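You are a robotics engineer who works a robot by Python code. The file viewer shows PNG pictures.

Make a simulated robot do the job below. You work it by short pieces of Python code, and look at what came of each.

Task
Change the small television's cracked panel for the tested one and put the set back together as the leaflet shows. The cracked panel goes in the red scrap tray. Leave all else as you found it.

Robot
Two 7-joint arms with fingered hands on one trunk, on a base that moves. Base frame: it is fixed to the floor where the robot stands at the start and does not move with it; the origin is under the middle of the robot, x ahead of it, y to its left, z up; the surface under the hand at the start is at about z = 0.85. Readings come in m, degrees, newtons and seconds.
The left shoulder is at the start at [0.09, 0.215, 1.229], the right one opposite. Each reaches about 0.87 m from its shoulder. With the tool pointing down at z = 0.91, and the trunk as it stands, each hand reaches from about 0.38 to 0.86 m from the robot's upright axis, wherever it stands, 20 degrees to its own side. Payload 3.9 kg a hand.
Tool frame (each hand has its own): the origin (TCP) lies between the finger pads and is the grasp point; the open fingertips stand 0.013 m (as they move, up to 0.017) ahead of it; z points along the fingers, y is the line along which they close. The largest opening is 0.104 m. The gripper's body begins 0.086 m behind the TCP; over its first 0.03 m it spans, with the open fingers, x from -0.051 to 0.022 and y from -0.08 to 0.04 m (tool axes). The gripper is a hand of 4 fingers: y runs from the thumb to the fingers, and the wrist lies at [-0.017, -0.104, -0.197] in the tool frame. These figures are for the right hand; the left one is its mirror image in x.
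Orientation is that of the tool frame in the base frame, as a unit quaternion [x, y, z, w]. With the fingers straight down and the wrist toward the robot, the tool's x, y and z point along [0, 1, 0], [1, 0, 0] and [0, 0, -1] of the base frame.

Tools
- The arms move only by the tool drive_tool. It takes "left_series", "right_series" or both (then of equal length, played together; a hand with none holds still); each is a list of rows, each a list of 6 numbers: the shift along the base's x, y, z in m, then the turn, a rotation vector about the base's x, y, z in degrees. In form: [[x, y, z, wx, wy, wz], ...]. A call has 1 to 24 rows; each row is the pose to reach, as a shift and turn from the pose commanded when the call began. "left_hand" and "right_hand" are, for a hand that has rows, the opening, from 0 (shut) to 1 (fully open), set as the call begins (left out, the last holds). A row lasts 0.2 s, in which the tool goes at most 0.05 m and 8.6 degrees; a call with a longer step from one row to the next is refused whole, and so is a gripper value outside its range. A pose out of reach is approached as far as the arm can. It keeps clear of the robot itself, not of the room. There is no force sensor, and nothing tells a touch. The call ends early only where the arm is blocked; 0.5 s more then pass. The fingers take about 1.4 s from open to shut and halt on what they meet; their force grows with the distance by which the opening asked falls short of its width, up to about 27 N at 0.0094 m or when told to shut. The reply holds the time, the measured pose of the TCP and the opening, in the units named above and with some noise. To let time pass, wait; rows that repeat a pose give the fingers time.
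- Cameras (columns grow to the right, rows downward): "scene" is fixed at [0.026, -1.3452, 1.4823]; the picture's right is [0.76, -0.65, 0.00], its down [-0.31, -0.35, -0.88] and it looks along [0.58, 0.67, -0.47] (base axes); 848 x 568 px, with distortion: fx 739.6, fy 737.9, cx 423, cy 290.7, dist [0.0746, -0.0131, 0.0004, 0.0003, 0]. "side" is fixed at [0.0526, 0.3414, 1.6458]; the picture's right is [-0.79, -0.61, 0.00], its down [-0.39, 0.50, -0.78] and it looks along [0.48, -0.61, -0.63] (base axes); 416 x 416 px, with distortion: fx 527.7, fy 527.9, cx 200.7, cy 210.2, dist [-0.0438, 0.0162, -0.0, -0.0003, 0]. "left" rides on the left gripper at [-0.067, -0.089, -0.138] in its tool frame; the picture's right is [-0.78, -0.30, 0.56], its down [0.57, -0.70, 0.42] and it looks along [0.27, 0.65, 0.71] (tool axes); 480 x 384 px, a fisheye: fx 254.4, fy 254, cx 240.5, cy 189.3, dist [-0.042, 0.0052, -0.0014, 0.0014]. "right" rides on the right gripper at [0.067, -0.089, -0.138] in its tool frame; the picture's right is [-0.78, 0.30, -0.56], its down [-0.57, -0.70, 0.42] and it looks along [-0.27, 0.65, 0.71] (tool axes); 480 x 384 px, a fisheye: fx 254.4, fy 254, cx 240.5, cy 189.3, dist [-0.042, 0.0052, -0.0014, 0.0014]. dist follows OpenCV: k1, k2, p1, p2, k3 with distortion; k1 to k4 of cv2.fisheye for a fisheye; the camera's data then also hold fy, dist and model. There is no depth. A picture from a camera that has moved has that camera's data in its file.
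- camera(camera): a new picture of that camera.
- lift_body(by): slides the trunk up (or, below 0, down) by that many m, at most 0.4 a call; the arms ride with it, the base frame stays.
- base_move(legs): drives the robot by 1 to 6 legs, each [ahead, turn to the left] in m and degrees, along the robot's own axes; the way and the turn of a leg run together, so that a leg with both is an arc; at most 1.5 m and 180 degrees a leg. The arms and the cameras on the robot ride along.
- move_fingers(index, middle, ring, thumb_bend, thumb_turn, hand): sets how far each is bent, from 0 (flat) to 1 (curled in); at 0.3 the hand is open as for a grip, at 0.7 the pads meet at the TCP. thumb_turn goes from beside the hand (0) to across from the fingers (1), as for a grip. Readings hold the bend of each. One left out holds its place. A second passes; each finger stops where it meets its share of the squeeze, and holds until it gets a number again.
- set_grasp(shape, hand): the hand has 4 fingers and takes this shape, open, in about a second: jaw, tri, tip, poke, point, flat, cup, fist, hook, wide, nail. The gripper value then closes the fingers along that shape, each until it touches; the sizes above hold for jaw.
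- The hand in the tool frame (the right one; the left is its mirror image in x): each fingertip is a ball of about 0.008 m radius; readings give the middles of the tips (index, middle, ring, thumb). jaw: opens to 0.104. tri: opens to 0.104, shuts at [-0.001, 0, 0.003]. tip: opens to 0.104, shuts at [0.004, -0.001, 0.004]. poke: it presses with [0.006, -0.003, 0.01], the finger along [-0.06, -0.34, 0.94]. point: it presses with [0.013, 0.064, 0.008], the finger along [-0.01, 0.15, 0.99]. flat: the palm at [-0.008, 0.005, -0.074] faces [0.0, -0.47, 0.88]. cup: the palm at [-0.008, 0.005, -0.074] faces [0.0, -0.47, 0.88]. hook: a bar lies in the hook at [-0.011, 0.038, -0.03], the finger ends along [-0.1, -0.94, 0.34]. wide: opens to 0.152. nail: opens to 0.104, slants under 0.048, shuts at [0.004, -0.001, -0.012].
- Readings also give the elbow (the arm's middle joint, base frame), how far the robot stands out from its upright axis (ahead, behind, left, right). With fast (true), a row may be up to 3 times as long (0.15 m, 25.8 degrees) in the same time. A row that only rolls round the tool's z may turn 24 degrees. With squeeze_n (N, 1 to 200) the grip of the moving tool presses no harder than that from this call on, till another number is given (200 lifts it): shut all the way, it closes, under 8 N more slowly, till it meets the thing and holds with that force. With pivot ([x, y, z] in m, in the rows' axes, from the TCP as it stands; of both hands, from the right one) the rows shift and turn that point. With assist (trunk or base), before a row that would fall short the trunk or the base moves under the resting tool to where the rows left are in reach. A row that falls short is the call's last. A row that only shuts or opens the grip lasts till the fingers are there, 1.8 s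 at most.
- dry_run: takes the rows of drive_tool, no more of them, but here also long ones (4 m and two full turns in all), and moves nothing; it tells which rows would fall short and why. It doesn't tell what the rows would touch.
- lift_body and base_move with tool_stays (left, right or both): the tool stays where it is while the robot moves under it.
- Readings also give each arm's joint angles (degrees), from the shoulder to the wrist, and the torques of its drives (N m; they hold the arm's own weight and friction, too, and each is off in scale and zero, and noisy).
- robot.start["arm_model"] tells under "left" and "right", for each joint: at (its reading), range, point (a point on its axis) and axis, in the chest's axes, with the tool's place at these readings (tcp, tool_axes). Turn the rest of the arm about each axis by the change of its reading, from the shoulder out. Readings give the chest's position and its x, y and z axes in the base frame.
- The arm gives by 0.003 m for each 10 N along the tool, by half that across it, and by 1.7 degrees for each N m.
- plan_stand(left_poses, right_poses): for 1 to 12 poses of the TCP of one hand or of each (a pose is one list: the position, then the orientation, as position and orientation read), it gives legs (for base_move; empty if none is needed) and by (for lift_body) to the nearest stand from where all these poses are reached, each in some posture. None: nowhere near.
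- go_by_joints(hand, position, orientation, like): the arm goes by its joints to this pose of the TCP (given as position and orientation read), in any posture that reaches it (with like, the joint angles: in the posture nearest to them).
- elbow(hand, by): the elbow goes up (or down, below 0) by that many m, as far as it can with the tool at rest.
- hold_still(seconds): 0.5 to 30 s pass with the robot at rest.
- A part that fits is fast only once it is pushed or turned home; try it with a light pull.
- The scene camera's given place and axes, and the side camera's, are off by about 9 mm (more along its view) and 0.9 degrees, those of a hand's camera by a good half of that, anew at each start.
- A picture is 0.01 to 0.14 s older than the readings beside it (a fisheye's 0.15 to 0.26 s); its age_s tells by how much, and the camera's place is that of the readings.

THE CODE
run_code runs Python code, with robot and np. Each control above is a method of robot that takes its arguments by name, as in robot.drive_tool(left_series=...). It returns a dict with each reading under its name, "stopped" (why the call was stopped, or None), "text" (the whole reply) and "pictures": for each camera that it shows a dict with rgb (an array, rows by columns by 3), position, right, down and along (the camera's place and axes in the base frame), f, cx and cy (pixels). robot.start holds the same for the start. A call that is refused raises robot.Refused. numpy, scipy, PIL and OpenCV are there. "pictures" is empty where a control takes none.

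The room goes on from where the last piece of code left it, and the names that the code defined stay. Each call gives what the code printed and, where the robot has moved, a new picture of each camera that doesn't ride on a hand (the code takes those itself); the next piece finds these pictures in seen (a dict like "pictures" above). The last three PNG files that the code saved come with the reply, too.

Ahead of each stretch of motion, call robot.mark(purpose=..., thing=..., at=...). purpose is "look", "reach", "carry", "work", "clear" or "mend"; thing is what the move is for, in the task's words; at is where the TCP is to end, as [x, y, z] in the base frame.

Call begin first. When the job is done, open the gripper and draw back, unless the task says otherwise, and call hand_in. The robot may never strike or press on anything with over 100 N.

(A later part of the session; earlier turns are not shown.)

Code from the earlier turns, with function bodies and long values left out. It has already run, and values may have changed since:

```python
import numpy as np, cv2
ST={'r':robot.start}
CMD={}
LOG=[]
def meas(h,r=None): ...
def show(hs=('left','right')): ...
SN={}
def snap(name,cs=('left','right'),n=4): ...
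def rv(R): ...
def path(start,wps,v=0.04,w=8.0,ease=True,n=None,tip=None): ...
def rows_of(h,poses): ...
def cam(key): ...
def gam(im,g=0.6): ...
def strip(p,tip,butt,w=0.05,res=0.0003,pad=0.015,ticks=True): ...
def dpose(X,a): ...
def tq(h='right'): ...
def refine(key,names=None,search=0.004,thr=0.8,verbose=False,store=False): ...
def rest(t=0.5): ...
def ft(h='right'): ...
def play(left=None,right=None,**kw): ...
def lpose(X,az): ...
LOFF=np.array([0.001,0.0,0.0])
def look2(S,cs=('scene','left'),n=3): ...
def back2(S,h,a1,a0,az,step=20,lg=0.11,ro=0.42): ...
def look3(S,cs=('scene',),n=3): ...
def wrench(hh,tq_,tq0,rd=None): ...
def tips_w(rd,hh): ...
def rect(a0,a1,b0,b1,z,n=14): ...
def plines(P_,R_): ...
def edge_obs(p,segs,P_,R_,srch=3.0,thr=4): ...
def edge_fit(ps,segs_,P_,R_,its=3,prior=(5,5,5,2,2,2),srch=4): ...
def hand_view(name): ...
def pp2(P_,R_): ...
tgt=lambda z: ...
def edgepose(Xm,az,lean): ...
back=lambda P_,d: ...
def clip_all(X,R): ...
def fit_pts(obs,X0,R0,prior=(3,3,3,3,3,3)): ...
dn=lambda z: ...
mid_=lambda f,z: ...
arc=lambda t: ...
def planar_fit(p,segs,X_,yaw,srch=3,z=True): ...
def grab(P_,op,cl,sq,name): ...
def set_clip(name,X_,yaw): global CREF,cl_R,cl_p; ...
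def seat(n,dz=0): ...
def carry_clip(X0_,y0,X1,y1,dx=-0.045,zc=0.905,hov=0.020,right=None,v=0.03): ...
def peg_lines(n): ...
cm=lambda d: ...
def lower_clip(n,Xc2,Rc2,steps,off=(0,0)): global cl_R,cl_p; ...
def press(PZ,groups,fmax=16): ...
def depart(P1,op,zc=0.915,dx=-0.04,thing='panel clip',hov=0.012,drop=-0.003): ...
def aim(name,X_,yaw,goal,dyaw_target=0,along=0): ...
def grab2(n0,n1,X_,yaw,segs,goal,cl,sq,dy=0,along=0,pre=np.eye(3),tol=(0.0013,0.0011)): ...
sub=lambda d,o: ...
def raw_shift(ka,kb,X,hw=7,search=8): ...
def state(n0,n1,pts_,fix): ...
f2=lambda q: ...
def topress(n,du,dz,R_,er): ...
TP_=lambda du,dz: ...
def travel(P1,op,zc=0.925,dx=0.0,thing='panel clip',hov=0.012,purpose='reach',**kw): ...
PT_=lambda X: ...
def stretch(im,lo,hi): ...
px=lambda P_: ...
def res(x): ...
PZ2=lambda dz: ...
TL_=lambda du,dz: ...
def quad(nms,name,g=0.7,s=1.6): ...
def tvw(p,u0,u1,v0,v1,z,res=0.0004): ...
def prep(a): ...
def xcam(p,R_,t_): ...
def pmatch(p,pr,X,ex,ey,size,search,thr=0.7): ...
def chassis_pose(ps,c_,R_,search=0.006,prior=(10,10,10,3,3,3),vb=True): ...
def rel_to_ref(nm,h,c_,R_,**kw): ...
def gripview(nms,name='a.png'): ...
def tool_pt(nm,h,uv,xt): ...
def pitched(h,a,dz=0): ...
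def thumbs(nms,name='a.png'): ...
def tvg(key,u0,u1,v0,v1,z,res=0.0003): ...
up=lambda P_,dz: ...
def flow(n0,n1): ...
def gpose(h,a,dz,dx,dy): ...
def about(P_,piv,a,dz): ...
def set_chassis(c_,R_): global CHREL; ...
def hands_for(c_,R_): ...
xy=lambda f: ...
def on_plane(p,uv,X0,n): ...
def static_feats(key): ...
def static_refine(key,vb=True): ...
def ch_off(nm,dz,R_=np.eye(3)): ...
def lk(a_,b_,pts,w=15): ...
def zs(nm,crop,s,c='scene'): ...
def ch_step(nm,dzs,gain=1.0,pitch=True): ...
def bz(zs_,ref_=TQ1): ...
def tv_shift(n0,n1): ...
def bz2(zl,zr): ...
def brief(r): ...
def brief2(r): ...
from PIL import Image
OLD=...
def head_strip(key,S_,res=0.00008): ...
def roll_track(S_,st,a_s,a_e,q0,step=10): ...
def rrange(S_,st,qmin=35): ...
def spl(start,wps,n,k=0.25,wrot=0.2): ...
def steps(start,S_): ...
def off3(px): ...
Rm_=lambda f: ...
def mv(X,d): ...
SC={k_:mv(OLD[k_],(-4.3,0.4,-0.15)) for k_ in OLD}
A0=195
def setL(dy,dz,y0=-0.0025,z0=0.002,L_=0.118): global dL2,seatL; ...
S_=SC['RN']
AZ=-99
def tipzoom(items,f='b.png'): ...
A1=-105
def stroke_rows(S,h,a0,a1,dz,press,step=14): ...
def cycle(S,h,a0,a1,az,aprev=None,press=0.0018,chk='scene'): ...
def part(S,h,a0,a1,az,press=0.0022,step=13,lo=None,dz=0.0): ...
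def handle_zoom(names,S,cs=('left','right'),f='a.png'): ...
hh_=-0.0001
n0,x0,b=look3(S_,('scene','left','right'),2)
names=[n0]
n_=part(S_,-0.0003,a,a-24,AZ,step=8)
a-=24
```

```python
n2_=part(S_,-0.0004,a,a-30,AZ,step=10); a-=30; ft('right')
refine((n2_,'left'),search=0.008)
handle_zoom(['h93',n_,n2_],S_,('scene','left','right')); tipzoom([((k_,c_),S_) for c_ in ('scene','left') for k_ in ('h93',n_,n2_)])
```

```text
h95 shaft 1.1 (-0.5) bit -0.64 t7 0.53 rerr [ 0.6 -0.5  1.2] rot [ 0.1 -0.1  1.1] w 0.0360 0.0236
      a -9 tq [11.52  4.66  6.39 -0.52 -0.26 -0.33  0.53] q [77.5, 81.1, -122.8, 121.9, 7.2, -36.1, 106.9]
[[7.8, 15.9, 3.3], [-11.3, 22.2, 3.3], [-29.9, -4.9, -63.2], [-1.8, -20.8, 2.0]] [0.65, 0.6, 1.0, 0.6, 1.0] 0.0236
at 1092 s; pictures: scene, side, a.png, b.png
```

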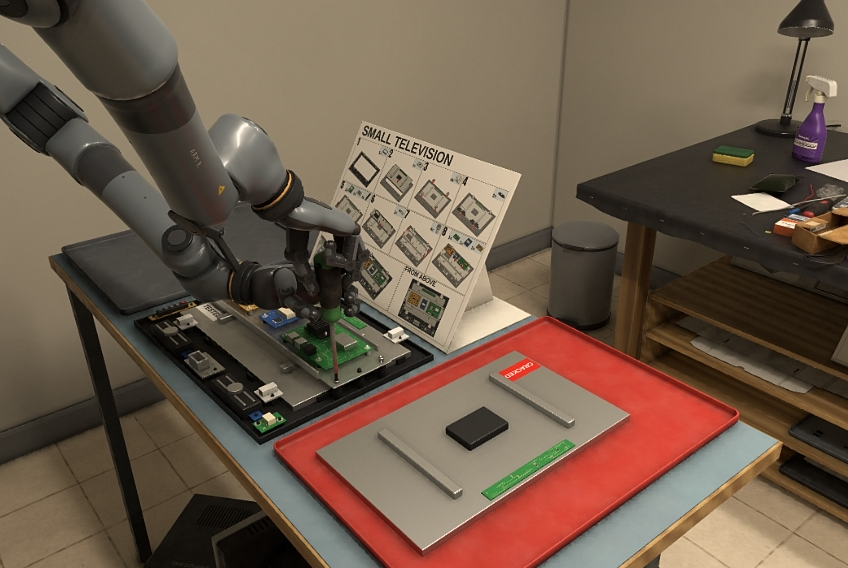

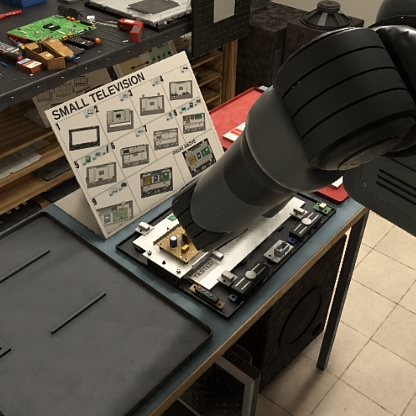

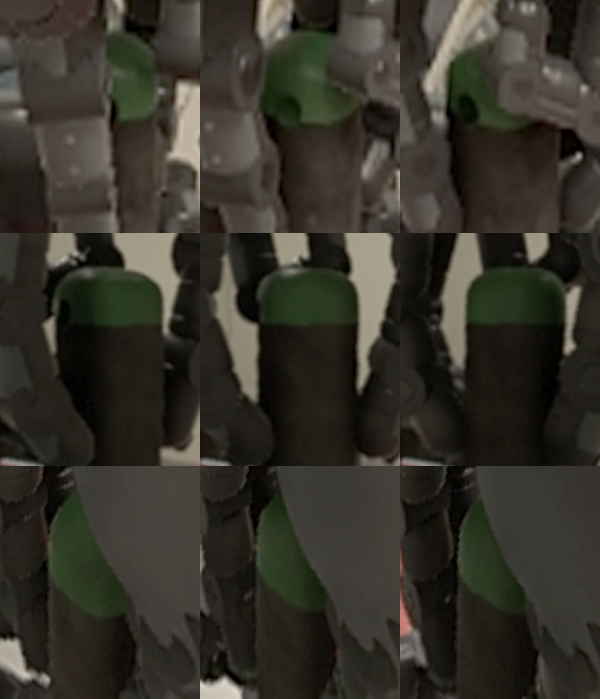

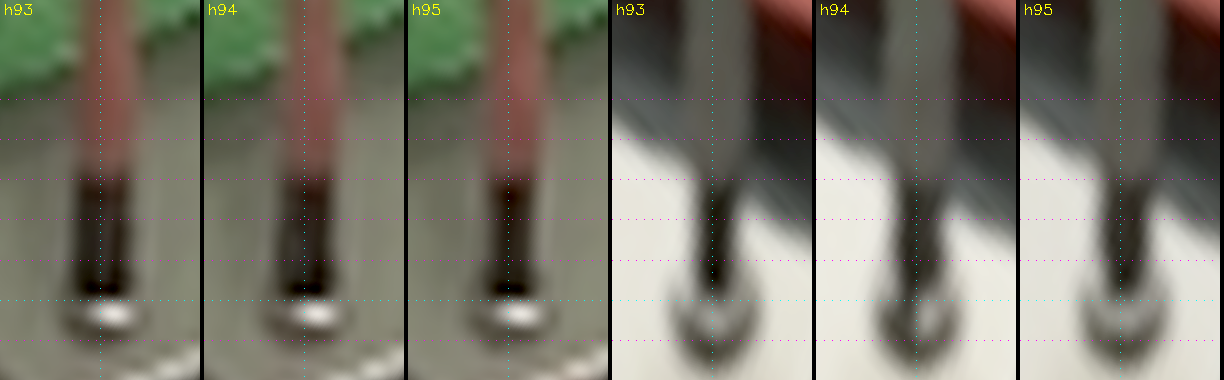

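```python
for r in LOG:
    if 46<r['time_s']<69 or 155<r['time_s']<168 or 254<r['time_s']<268 or 375<r['time_s']<385:
        pr_,Rr_=meas('right',r); lag=np.round(rv(Rr_@r['cmd']['right'][1].T),1) if 'cmd' in r and 'right' in r['cmd'] else ''
        print(r['time_s'],'a %.0f'%np.degrees(np.arctan2(Rr_[1,1],Rr_[0,1])),'z %.4f'%pr_[2],'t7',r['right_joint torques'][6],lag,np.round(np.array(r['right_fingertips'])[[0,1,3],:2].ravel()*1e3,1))
def hz(items,f):
    Image.fromarray(np.hstack([cv2.putText(strip(cam(k),S+[0,0,0.15],S+[0,0,0.21],w=0.06,res=0.0003,pad=0.005,ticks=False)[0].copy(),k[0]+' '+k[1],(3,14),0,0.5,(255,255,0),1) for k,S in items])).save(f)
hz([((n,'right'),OLD['LN']) for n in ('h1','h2','h3','h4','h5','h6','h7','h8')],'a.png')
hz([((n,'right'),OLD['LF']) for n in ('h22','h25','h28')]+[((n,'right'),OLD['RF']) for n in ('h47','h49')]+[((n,'scene'),OLD['RN']) for n in ('h63','h64','h65')],'b.png')
```

```text
46.7 a 65 z 1.1336 t7 0.08  [  7.7  18.5 -10.6  20.2  -0.6 -20.3]
50.2 a -45 z 1.0522 t7 0.07 [-0.1 -0.1  0. ] [  7.7  18.5 -10.6  20.2  -0.7 -19.2]
51.4 a -45 z 1.0461 t7 0.05 [-0.1 -0.3  0.1] [  7.7  18.5 -10.6  20.2  -0.7 -19.2]
53.8 a 45 z 1.0442 t7 0.01 [-0.3 -0.1 -0. ] [  7.7  18.5 -10.9  20.   -0.7 -19.2]
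57.4 a -135 z 1.0462 t7 0.02 [-0.1 -0.3 -0.2] [  7.   17.8 -10.9  20.   -1.3 -19.4]
58.2 a -135 z 1.0519 t7 0.04 [-0.1 -0.2 -0.2] [  7.   17.8 -10.9  20.   -1.3 -19.4]
61.5 a -45 z 1.0505 t7 0.04 [-0.2  0.2 -0.2] [  7.   17.8 -10.9  20.   -0.1 -18.6]
62.1 a -45 z 1.0507 t7 0.07  [  7.   17.8 -10.9  20.   -0.1 -18.6]
64.8 a 64 z 1.0466 t7 -0.02 [-0.1 -0.3 -0.5] [  7.   17.8  -9.9  19.2   0.8 -19.6]
67.8 a -135 z 1.0481 t7 -0.02 [ 0.1  0.1 -0.2] [  8.2  16.9  -9.9  19.2   0.  -19.1]
155.4 a -45 z 1.0473 t7 0.13 [-0.1  0.2  0. ] [  8.4  18.7 -10.8  20.   -0.6 -19.1]
155.9 a -45 z 1.0486 t7 0.13  [  8.   17.6 -10.8  20.   -0.9 -18.5]
157.1 a -45 z 1.0400 t7 0.07 [0.1 0.1 0. ] [  8.   17.6 -10.8  20.   -0.9 -18.5]
162.6 a -135 z 1.0417 t7 0.05 [-0.1  0.1  0.2] [  7.8  19.9 -10.8  20.    0.4 -19.9]
166.8 a -45 z 1.0490 t7 0.07 [-0.4 -0.  -0.1] [  7.8  19.9 -10.8  20.    0.4 -19.9]
167.3 a -45 z 1.0487 t7 0.08  [  7.8  19.9 -10.8  20.    0.4 -19.9]
254.6 a -140 z 1.0512 t7 0.1 [0.  0.1 0.1] [  7.6   7.2 -11.6  18.9  -1.3 -18.8]
255.1 a -140 z 1.0502 t7 0.05  [  7.7   8.2 -11.6  18.9  -0.3 -18.8]
255.9 a -140 z 1.0449 t7 0.05 [0.  0.  0.2] [  7.7   8.2 -11.6  18.9  -0.3 -18.8]
256.4 a -140 z 1.0430 t7 0.07  [  7.7   8.2 -11.6  18.9  -0.3 -18.8]
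257.4 a -140 z 1.0394 t7 0.06 [-0.  -0.1  0.2] [  7.7   8.2 -11.2  18.8  -0.3 -18.8]
262.2 a 130 z 1.0380 t7 0.11 [-0.1 -0.  -0.1] [  6.6   6.5 -11.7  18.3  -0.7 -18. ]
266.8 a -140 z 1.0447 t7 0.07 [-0.2 -0.1  0. ] [  7.5   4.6 -11.3  19.   -1.2 -18.2]
267.3 a -140 z 1.0447 t7 0.07  [  7.5   4.6 -11.3  19.   -1.2 -18.2]
375.7 a -90 z 1.0474 t7 0.08 [-0.   0.3 -0.2] [  9.4  20.7 -10.7  17.7  -0.2 -20.2]
376.2 a -90 z 1.0475 t7 0.07  [  9.4  20.7 -10.7  17.7  -0.2 -20.2]
377.5 a -90 z 1.0426 t7 0.02 [-0.1  0.3 -0.2] [  9.2  20.4 -10.4  17.4  -0.4 -21.2]
378.0 a -90 z 1.0425 t7 0.05  [  9.2  20.4 -10.4  17.4  -0.4 -21.2]
382.9 a -160 z 1.0428 t7 0.01 [ 0.1 -0.1 -0.2] [  9.6  20.1 -10.4  17.4  -0.2 -19.9]
384.2 a -160 z 1.0428 t7 0.1  [  8.2  20.5 -10.4  17.4  -0.2 -19.9]
at 1092 s; pictures: a.png, b.png
```

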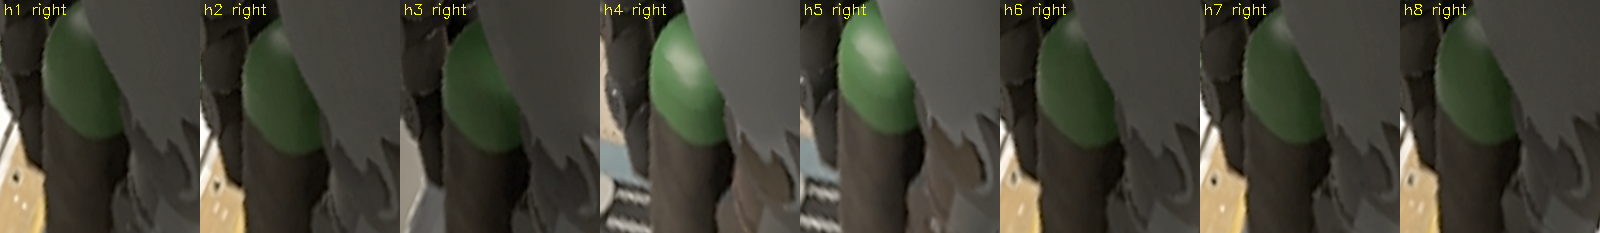

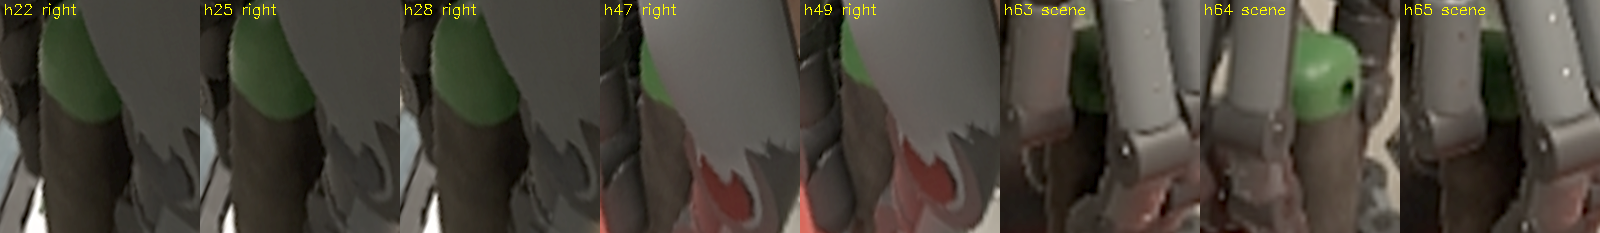

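```python
def transfer_rows(Sa,ha,aa,Sb,hb,ab,aza,azb,top_=0.018,hov=0.0045,step=18,nmin=6):
    n=max(nmin,int(np.ceil(abs(aa-ab)/step))+3); sp=np.ones(n); sp[[0,-2]]=0.45; sp[-1]=0.15; sp[1]=sp[-3]=0.85; u=np.cumsum(sp)/sp.sum()
    hs=np.full(n,top_); hs[-3]=top_-0.002; hs[-2]=(top_+hb+hov)/2; hs[-1]=hb+hov
    X=[Sa+[0,0,ha],Sa+[0,0,ha+0.005],Sa+[0,0,ha+0.012]]+[Sa+(Sb-Sa)*min(1,f*1.04)+[0,0,z] for f,z in zip(u,hs)]
    A=[aa+5,aa+6,aa+8]+[aa+8+(ab-aa-8)*f for f in u]; Z_=[aza]*3+[aza+(azb-aza)*f for f in u]
    return [lpose(x+LOFF-[0,0,0.001],z) for x,z in zip(X,Z_)],[dpose(x,a_) for x,a_ in zip(X,A)]
A0=190; A1=-110; AZ2=-97
sl,sr=transfer_rows(S_,-0.001,a,SC['RF'],0.0032,A0,AZ,AZ2); print(len(sl),steps(CMD['right'],sr),steps(CMD['left'],sl))
rr=robot.dry_run(left_series=rows_of('left',sl),right_series=rows_of('right',sr)); print(rr['text'][:300])
if rr['text'].startswith('every'):
    robot.mark(purpose='reach',thing='chassis screw (far right)',at=[float(v) for v in dpose(SC['RF']+[0,0,0.0032],A0)[0]])
    play(left=sl,right=sr,lh=0.5); rest(); S_=SC['RF']; AZ=AZ2; ft('right')
    nm,d=look2(S_,('scene','left'),3)
    tipzoom([((nm,c_),S_) for c_ in ('scene','left')]+[((k_,'scene'),SC['RN']) for k_ in ('m1',nm)]+[(('s0','scene'),OLD['RN'])])
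```

```text
18 (np.float64(0.008), np.float64(15.0)) (np.float64(0.008), np.float64(0.2))
every row is in reach
left fingertips at the last pose, as now bent (base frame): [[0.627, -0.616, 1.015], [0.627, -0.614, 0.995], [0.601, -0.551, 0.983], [0.575, -0.608, 1.007]]
right fingertips at the last pose, as now bent (base frame): [[0.586, -0.62, 1.048], [0.577, -0.603, 1.048], [0.6, -0.579
left [ 0.6025 -0.6077  1.0078] w 0.0507 q [43.7, 2.8, -77.5, 52.4, 88.3, 25.5, 52.1]  err mm [-0.5 -0.8  0.3] deg [ 0.21  0.03 -0.07]
right [ 0.5995 -0.6099  1.0507] w 0.0236 q [83.1, 26.4, -127.4, 29.8, -48.5, 98.1, -13.3]  err mm [-1.  -0.   0.3] deg [ 0.16  0.01 -0.02]
t 1096.6 stand [  0.0786  -0.2593 -12.609    1.4219]
[[8.1, 16.7, 2.4], [-10.2, 19.7, 3.5], [-29.9, -4.9, -63.2], [-0.6, -19.3, 2.0]] [0.64, 0.61, 1.0, 0.61, 1.0] 0.0236
h96 scene  2.7 (-1.6, 0.23, az  -38) | left -0.4 (-0.0, 0.47, az -154) -> [ 1.7 -2.2]
   bit 9.49 collar 11.03 t7 0.07
left err [-0.5 -0.4 -0. ] rot [ 0.1 -0.  -0. ] w 0.0507  right err [-1.1 -0.   0.3] rot [ 0.2 -0.1 -0. ] w 0.0236
at 1097 s; pictures: scene, side, b.png
```

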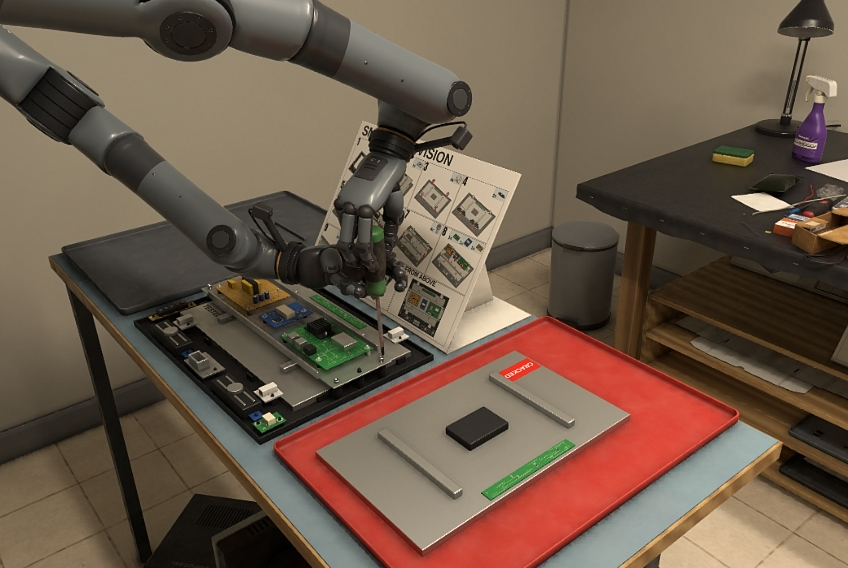

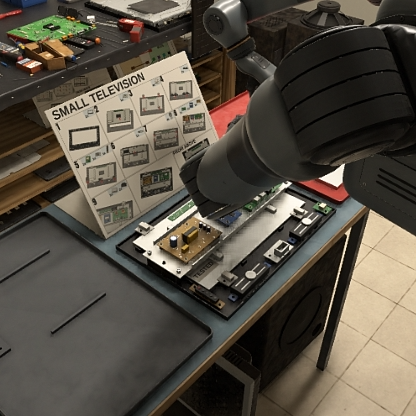

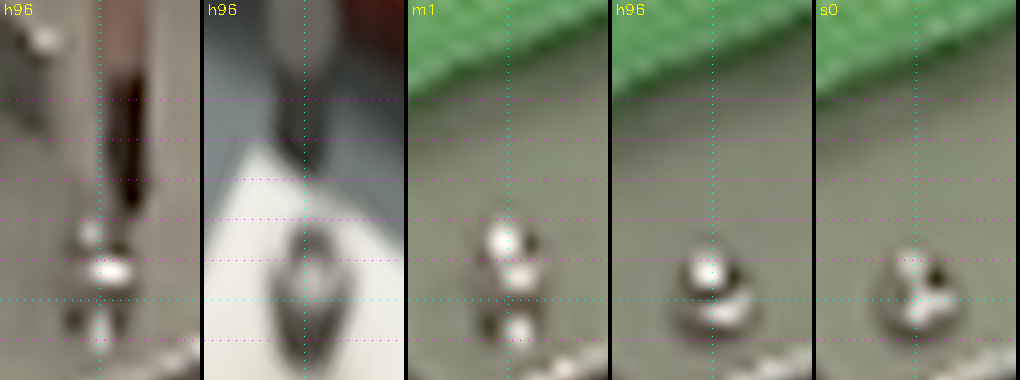

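```python
TIP=np.array([-0.0015,0.001,0.160]); hh_=0.0032
def seat(S,h,d,bit,az,extra=0.0003):
    tq0=tq('right'); pr,Rr=CMD['right']; dz=h-bit*1e-3-extra; d=np.r_[d[:2],0]
    sr=[(pr-d*0.7+[0,0,dz*0.12],Rr),(pr-d+[0,0,dz*0.35],Rr),(pr-d+[0,0,dz*0.7],Rr),(pr-d+[0,0,dz],Rr)]
    play(left=path(CMD['left'],[lpose(S+LOFF+[0,0,h-0.001],az)],n=4,ease=False),right=sr,lh=0.4,quiet=True); rest()
    n2,d2=look2(S,('scene','left'),3); print('force',wrench('right',tq('right'),tq0)); return n2,d2
robot.mark(purpose='work',thing='chassis screw (far right)',at=[float(v) for v in dpose(S_+[0,0,hh_],A0)[0]])
nm2,d=seat(S_,hh_,np.array([0.0020,-0.0018]),9.8,AZ)
tipzoom([((n_,c_),S_) for c_ in ('scene','left') for n_ in (nm,nm2)]+[(('h61',c_),OLD['RF']) for c_ in ('scene','left')]); show()
```

```text
h97 scene -1.6 (-0.8, 0.31, az  -38) | left  1.0 (-0.3, 0.43, az -154) -> [-1.2  0.4]
   bit 4.60 collar 6.63 t7 0.09
left err [-2.1 -0.5  0.9] rot [ 0.1 -0.  -0. ] w 0.0394  right err [0.9 0.8 3.2] rot [ 0.   0.  -0.3] w 0.0237  
force [ 0.5 -0.1 -4.5]
left [ 0.6009 -0.6074  1.0039] w 0.0394 q [43.8, 2.0, -78.5, 50.6, 87.2, 26.3, 54.1]  err mm [-2.1 -0.5  0.9] deg [ 0.15 -0.03 -0.01]
right [ 0.5994 -0.6073  1.0467] w 0.0237 q [82.3, 25.7, -127.4, 28.8, -48.4, 98.0, -13.3]  err mm [0.9 0.8 3.2] deg [ 0.    0.   -0.27]
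t 1098.7 stand [  0.0787  -0.2583 -12.609    1.4211]
at 1099 s; pictures: scene, side, b.png
```

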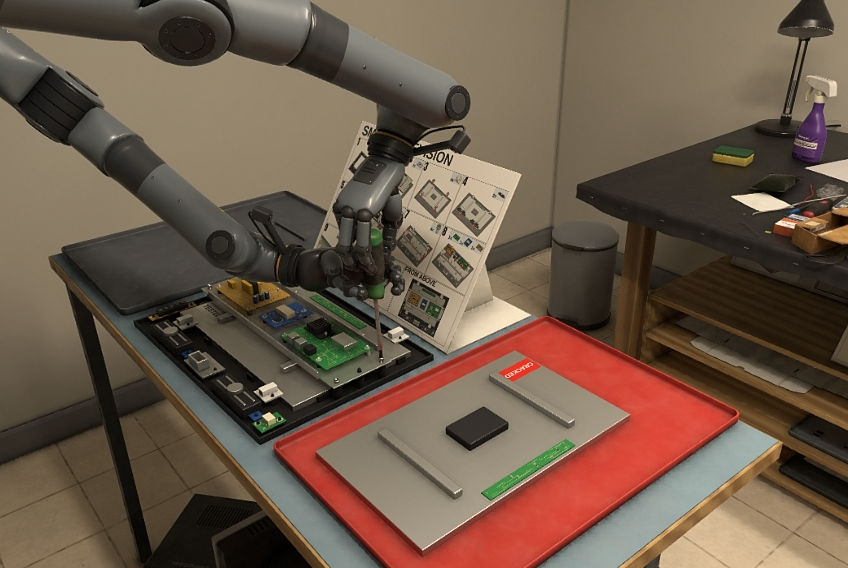

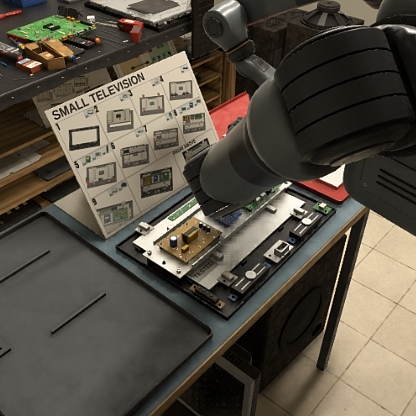

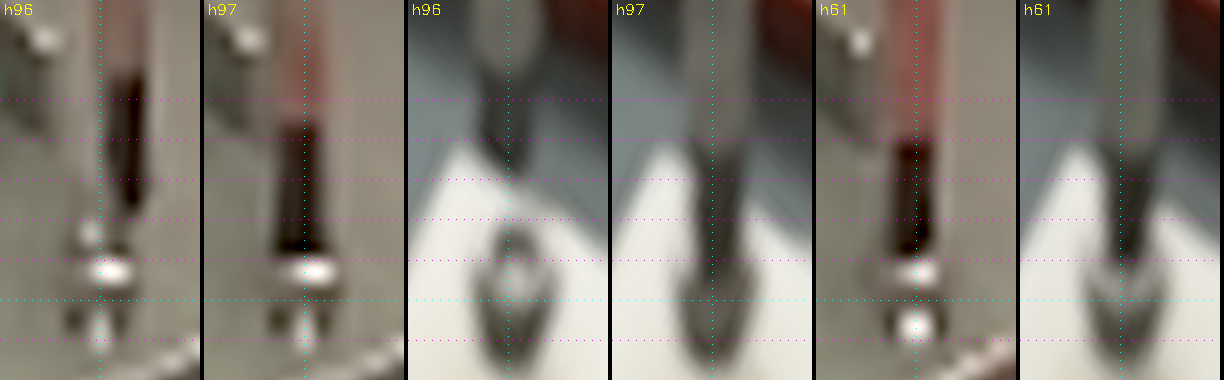

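```python
def first_stroke(S,h,a0,a1,az,press=0.003,step=14,lo=0.35):
    pr,Rr=CMD['right']; p0,R0_=dpose(S+[0,0,h-press],a0); off=R0_.T@(pr-p0); off[2]=0
    n=int(np.ceil(abs(a1-a0)/step))+1; sp=np.ones(n); sp[0]=sp[-1]=0.5; u=np.cumsum(sp)/sp.sum(); dz=-0.0007*abs(a1-a0)/360
    sr=[];sl=[]
    for f in np.r_[0,u]:
        p_,R_=dpose(S+[0,0,h-press+dz*f],a0+(a1-a0)*f); sr.append((p_+R_@off*max(0,1-f/0.45),R_)); sl.append(lpose(S+LOFF+[0,0,h-0.001+dz*f],az))
    rr=robot.dry_run(left_series=rows_of('left',sl),right_series=rows_of('right',sr)); print(len(sr),np.round(off*1e3,1),rr['text'][:22])
    if not rr['text'].startswith('every'): print(rr['text']); return None
    return play(left=sl,right=sr,lh=lo,quiet=True)
r_=first_stroke(S_,hh_,A0,A1,AZ)
if r_ is not None:
    show(); nm3,_,b=look3(S_,('scene','left')); print(tq()); refine((nm3,'left'),search=0.008)
    tipzoom([((n_,c_),S_) for c_ in ('scene','left') for n_ in (nm2,nm3)])
```

```text
24 [-2.1  1.7  0. ] every row is in reach

left [ 0.601  -0.6078  1.0021] w 0.0357 q [44.3, 2.2, -79.4, 50.8, 88.4, 26.8, 53.8]  err mm [-2.  -0.9 -0.3] deg [ 0.15 -0.03 -0.01]
right [ 0.6014 -0.6078  1.0447] w 0.0231 q [83.5, 42.1, -108.1, 87.4, 80.4, -88.8, 162.3]  err mm [0.4 0.4 2.4] deg [-0.15 -0.21 -0.39]
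t 1104.0 stand [  0.0779  -0.2594 -12.6034   1.4218]
  h98 shaft -0.7 (-1.0) bit 2.65 t7 0.03 rerr [0.4 0.4 2.4] rot [-0.2 -0.2 -0.4] w 0.0357 0.0231
[15.78  3.9   5.74 -2.26 -0.37 -0.15  0.03]
at 1104 s; pictures: scene, side, b.png
```

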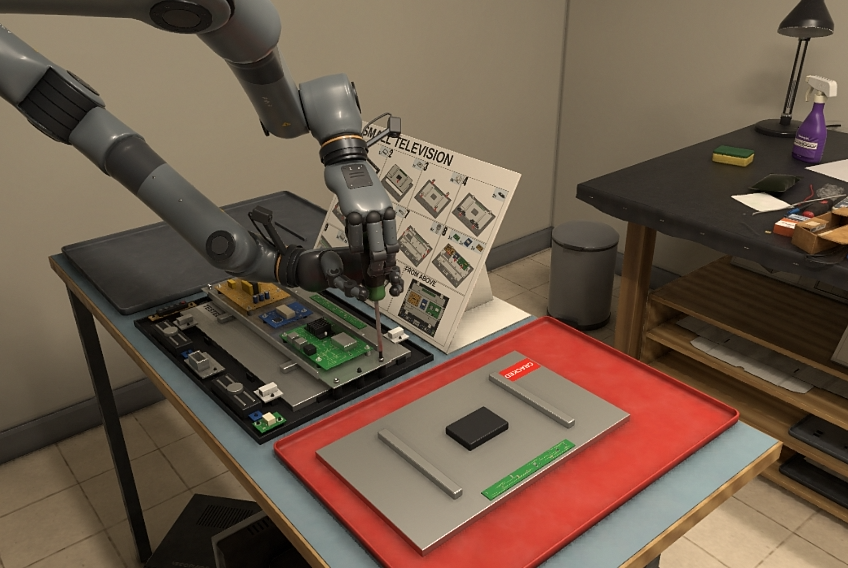

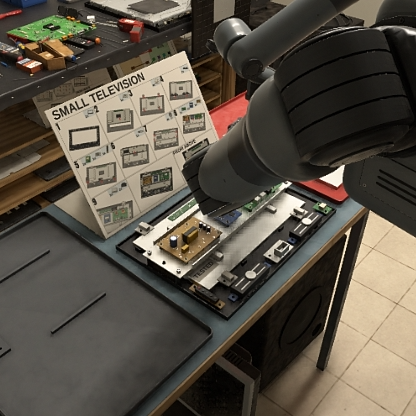

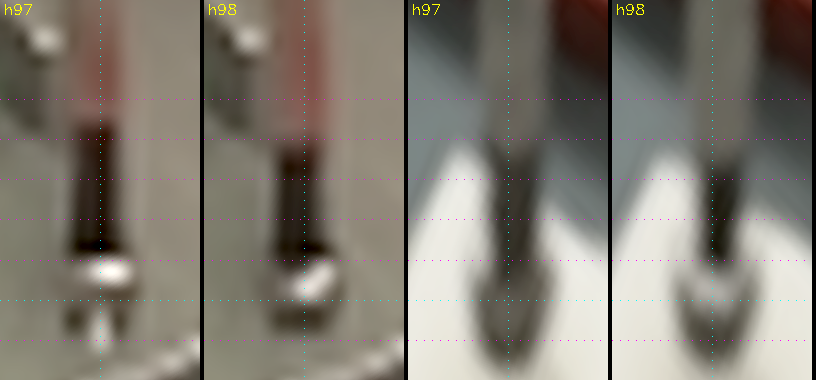

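```python
names=[nm3]
for hh_ in (0.0026,0.0020,0.0014):
    ns,b=cycle(S_,hh_,A0,A1,AZ); names+=ns[-1:]
    if b is None or abs(b-(hh_*1e3-0.6))>0.7 or tq()[6]>0.2: break
show(); tipzoom([((n_,'scene'),S_) for n_ in names]+[((n_,'left'),S_) for n_ in names if (n_,'left') in SN])
```

```text
h99 shaft -0.2 (-0.2) bit 3.07 t7 0.08 rerr [-0.   0.1  1.4] rot [-0.3  0.1  0.2] w 0.0201 0.0448
  h100 shaft 0.4 (-1.0) bit 2.09 t7 0.04 rerr [0.4 1.  1.8] rot [-0.2 -0.2 -0.1] w 0.0363 0.0246
  h101 shaft 0.5 (-0.8) bit 2.15 t7 0.14 rerr [-0.8  0.5  0.8] rot [0.2 0.  0.3] w 0.0169 0.0438
  h102 shaft 0.7 (-1.3) bit 1.42 t7 0.08 rerr [-0.4 -0.   1.9] rot [-0.1 -0.1 -0. ] w 0.0358 0.0231
  h103 shaft 0.2 (-0.4) bit 1.68 t7 0.05 rerr [-0.6 -1.  -0.9] rot [ 0.2 -0.1  0.1] w 0.0200 0.0438
  h104 shaft -0.3 (-1.6) bit 0.78 t7 0.08 rerr [-1.5  0.3  0.8] rot [-0.2 -0.2 -0.3] w 0.0380 0.0224
left [ 0.6027 -0.608   1.0008] w 0.038 q [44.5, 2.1, -79.5, 50.6, 88.6, 26.8, 53.8]  err mm [-0.3 -1.1  0.2] deg [0.1  0.15 0.06]
right [ 0.5995 -0.6079  1.0425] w 0.0224 q [83.7, 42.4, -108.2, 87.9, 80.5, -88.7, 162.5]  err mm [-1.5  0.3  0.8] deg [-0.15 -0.21 -0.28]
t 1141.7 stand [  0.0794  -0.2597 -12.6034   1.4183]
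at 1142 s; pictures: scene, side, b.png
```

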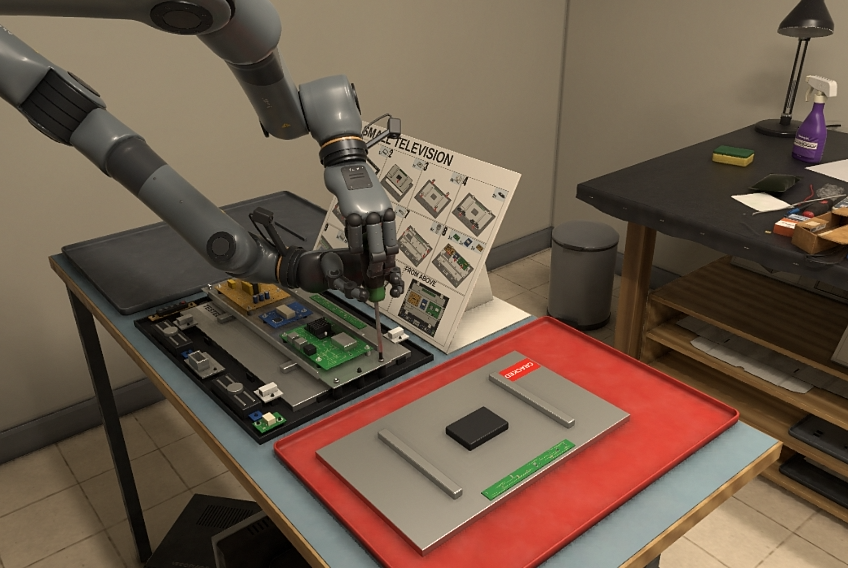

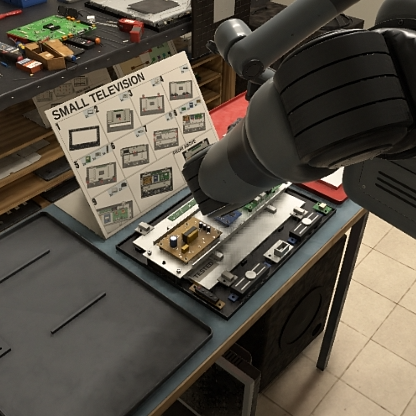

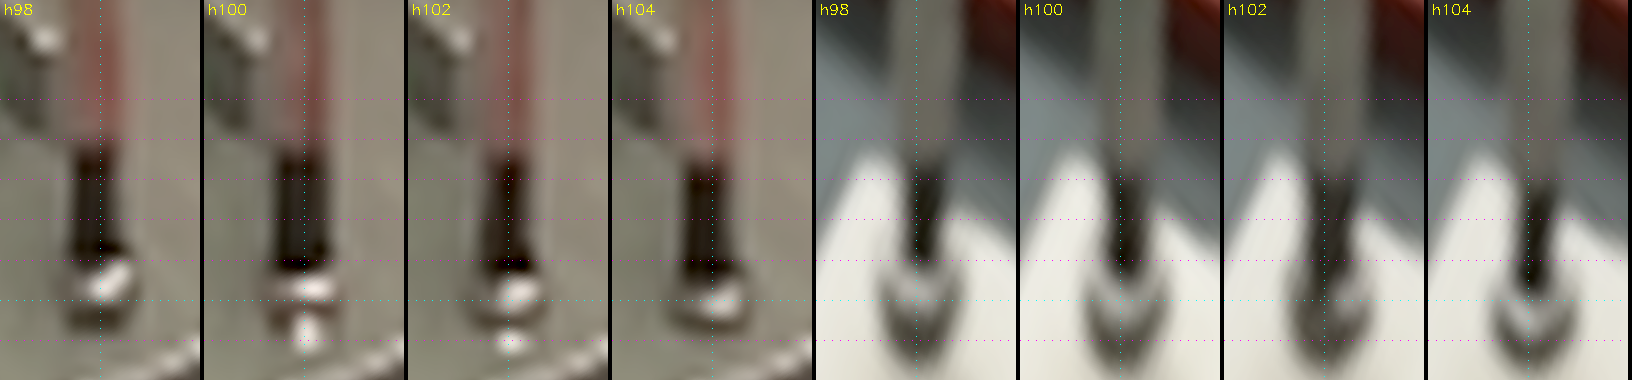

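```python
def finish(S,h,a0,parts,az,aprev,thr=0.17):
    back2(S,h,aprev,a0,az); n0,x0,b=look3(S,('scene',),2)
    if abs(x0)>0.002 or b>h*1e3+1.6: print('check'); return [n0],a0,h
    play(left=[lpose(S+LOFF+[0,0,h-0.001],az)],right=[dpose(S+[0,0,h],a0)],rh=0.16,quiet=True)
    names=[]; a=a0
    for i,da in enumerate(parts):
        dz=-0.0007*da/360; names.append(part(S,h,a,a-da,az,lo=0.35 if i==0 else None,dz=dz,step=14)); a-=da; h+=dz
        refine((names[-1],'left'),search=0.008)
        if tq()[6]>thr: break
    return names,a,h
names,a,hh_=finish(S_,0.0008,A0,[190,110],AZ,A1); print(a,hh_)
tipzoom([((n_,c_),S_) for c_ in ('scene','left') for n_ in ['h104']+names if (n_,c_) in SN])
```

```text
h105 shaft 0.4 (-1.2) bit 1.04 t7 0.13 rerr [-0.6 -0.4  0.5] rot [ 0.  -0.2  0.2] w 0.0183 0.0429
  h106 shaft 0.0 (0.2) bit 0.37 t7 0.04 rerr [-0.5  0.4  1.8] rot [ 0.  -0.2 -0.2] w 0.0369 0.0225
      a 0 tq [15.12  2.99  4.33 -2.55  0.1  -0.11  0.04] q [99.0, 61.2, -145.7, 101.1, -6.0, -16.2, 135.3]
  h107 shaft -0.5 (-1.5) bit 0.22 t7 0.05 rerr [ 1.8 -0.   2.1] rot [-0.1  0.  -0. ] w 0.0373 0.0223
      a -110 tq [17.41  5.05  6.02 -2.1  -0.65 -0.36  0.05] q [83.2, 41.9, -107.9, 87.0, 80.2, -88.9, 161.8]
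-110 0.00021666666666666666
at 1157 s; pictures: scene, side, b.png
```

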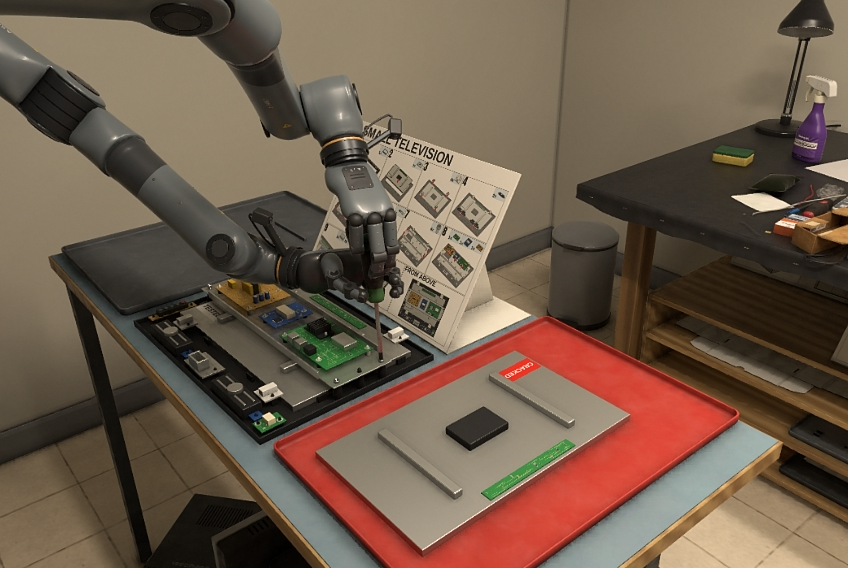

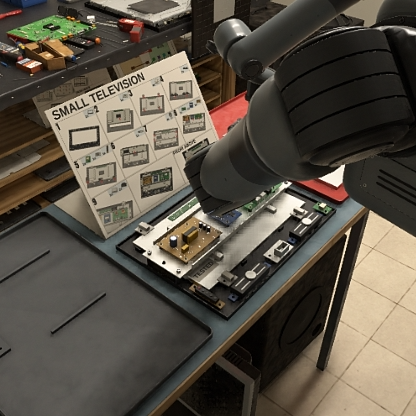

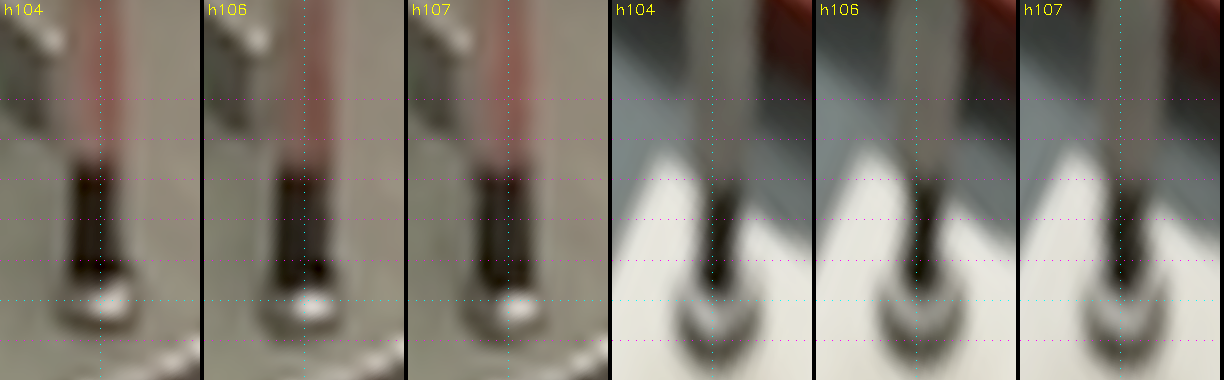

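```python
names,a,hh_=finish(S_,0.0002,A0,[100,80,70,50],AZ,A1); print(a,hh_); ft('right')
tipzoom([((n_,c_),S_) for c_ in ('scene','left') for n_ in ['h107']+names if (n_,c_) in SN]); handle_zoom(names,S_,('scene','left','right'))
```

```text
h108 shaft 0.0 (-1.0) bit 0.62 t7 0.03 rerr [ 0.2 -0.5  0.7] rot [0.  0.  0.2] w 0.0168 0.0442
  h109 shaft 0.2 (1.3) bit 0.35 t7 0.10 rerr [0.3 1.  0.7] rot [0.1 0.5 0.3] w 0.0368 0.0210
      a 90 tq [17.34  6.93  5.97 -3.08  0.92 -0.09  0.1 ] q [69.4, 54.2, -102.7, 54.6, -28.5, 66.0, 65.2]
  h110 shaft 0.5 (1.1) bit -0.35 t7 -0.05 rerr [0.5 0.2 1.5] rot [ 0.4 -0.2  0.4] w 0.0368 0.0212
      a 10 tq [13.8   3.75  4.17 -3.13  0.26 -0.48 -0.05] q [94.9, 64.7, -139.8, 94.8, -29.2, -5.0, 145.6]
  h111 shaft -2.8 (0.3) bit -0.57 t7 0.10 rerr [-1.6  1.9  4.1] rot [0.4 0.1 0.3] w 0.0384 0.0195
      a -60 tq [12.12  3.83  3.53 -1.63  0.34 -0.65  0.1 ] q [87.5, 55.5, -120.2, 107.6, 48.5, -66.7, 137.0]
  h112 shaft -3.0 (-0.1) bit 0.82 t7 -0.09 rerr [-1.5 -0.2  3.5] rot [0.2 0.2 0.1] w 0.0372 0.0132
      a -110 tq [14.63  3.4   5.29 -1.01  0.28 -0.39 -0.09] q [83.2, 42.2, -107.7, 87.2, 80.3, -88.9, 161.4]
-110 -0.00038333333333333334
[[8.6, 11.6, 3.0], [-10.9, 10.0, 3.6], [-30.3, -5.3, -64.9], [2.2, -8.5, 1.3]] [0.68, 0.69, 1.0, 0.65, 1.0] 0.0132
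at 1172 s; pictures: scene, side, a.png
```

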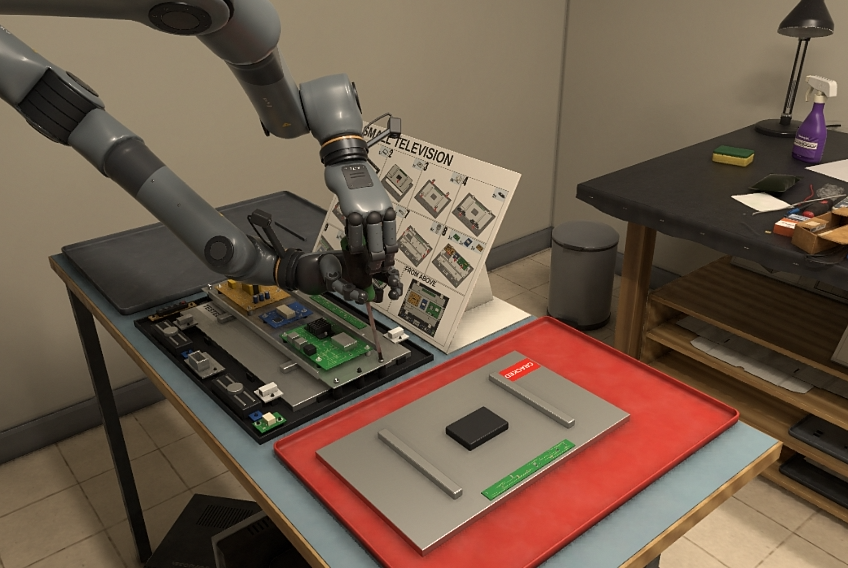

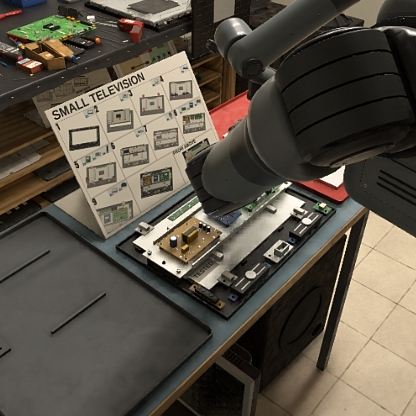

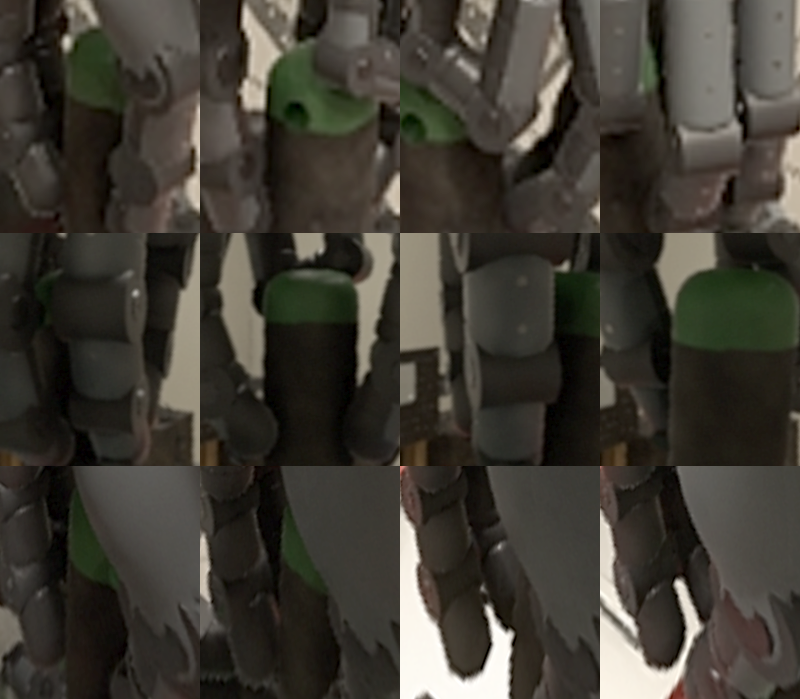

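```python
snap('m11',('scene','left','right'),5)
for c_ in ('left','right'): refine(('m11',c_),search=0.008,verbose=True)
ft('left'); ft('right'); show()
Image.fromarray(zs('m11',(280,170,460,390),5)).save('a.png')
im=np.hstack([gam(SN['m11','left']['rgb'],0.6),gam(SN['m11','right']['rgb'],0.6)])
Image.fromarray(cv2.resize(im,None,fx=2,fy=2,interpolation=cv2.INTER_CUBIC)).save('c.png')
tipzoom([((n_,c_),S_) for c_ in ('scene','left') for n_ in ['h109','h110','h111','m11']]); tv_shift('m1','m11')
```

```text
('m11', 'left') 7 [ 0.7 -1.1 -0. ] [ 0.04 -0.02 -0.2 ] med 0.14
('m11', 'right') 6 [-0.   0.2  0.1] [ 0.02 -0.07  0.6 ] med 0.17
[[-9.8, 25.8, 4.7], [11.7, 26.0, 4.4], [30.0, -7.6, -53.9], [-0.9, -24.3, 2.0]] [0.56, 0.56, 0.95, 0.55, 1.0] 0.0372
[[8.6, 11.6, 3.0], [-10.9, 10.0, 3.6], [-30.3, -5.3, -64.9], [2.2, -8.5, 1.3]] [0.68, 0.69, 1.0, 0.65, 1.0] 0.0132
left [ 0.5994 -0.608   0.9985] w 0.0372 q [44.4, 1.3, -80.5, 49.1, 87.4, 27.6, 55.7]  err mm [-3.6 -1.1 -0.9] deg [ 0.33  0.14 -0.07]
right [ 0.5995 -0.6084  1.0436] w 0.0132 q [83.2, 42.2, -107.7, 87.2, 80.3, -88.9, 161.4]  err mm [-1.5 -0.2  3.5] deg [0.15 0.21 0.08]
t 1172.0 stand [  0.0787  -0.2584 -12.6146   1.4211]
m1 -> m11 TV shift [-0.    0.01  0.  ] res 0.1
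at 1172 s; pictures: a.png, c.png, b.png
```

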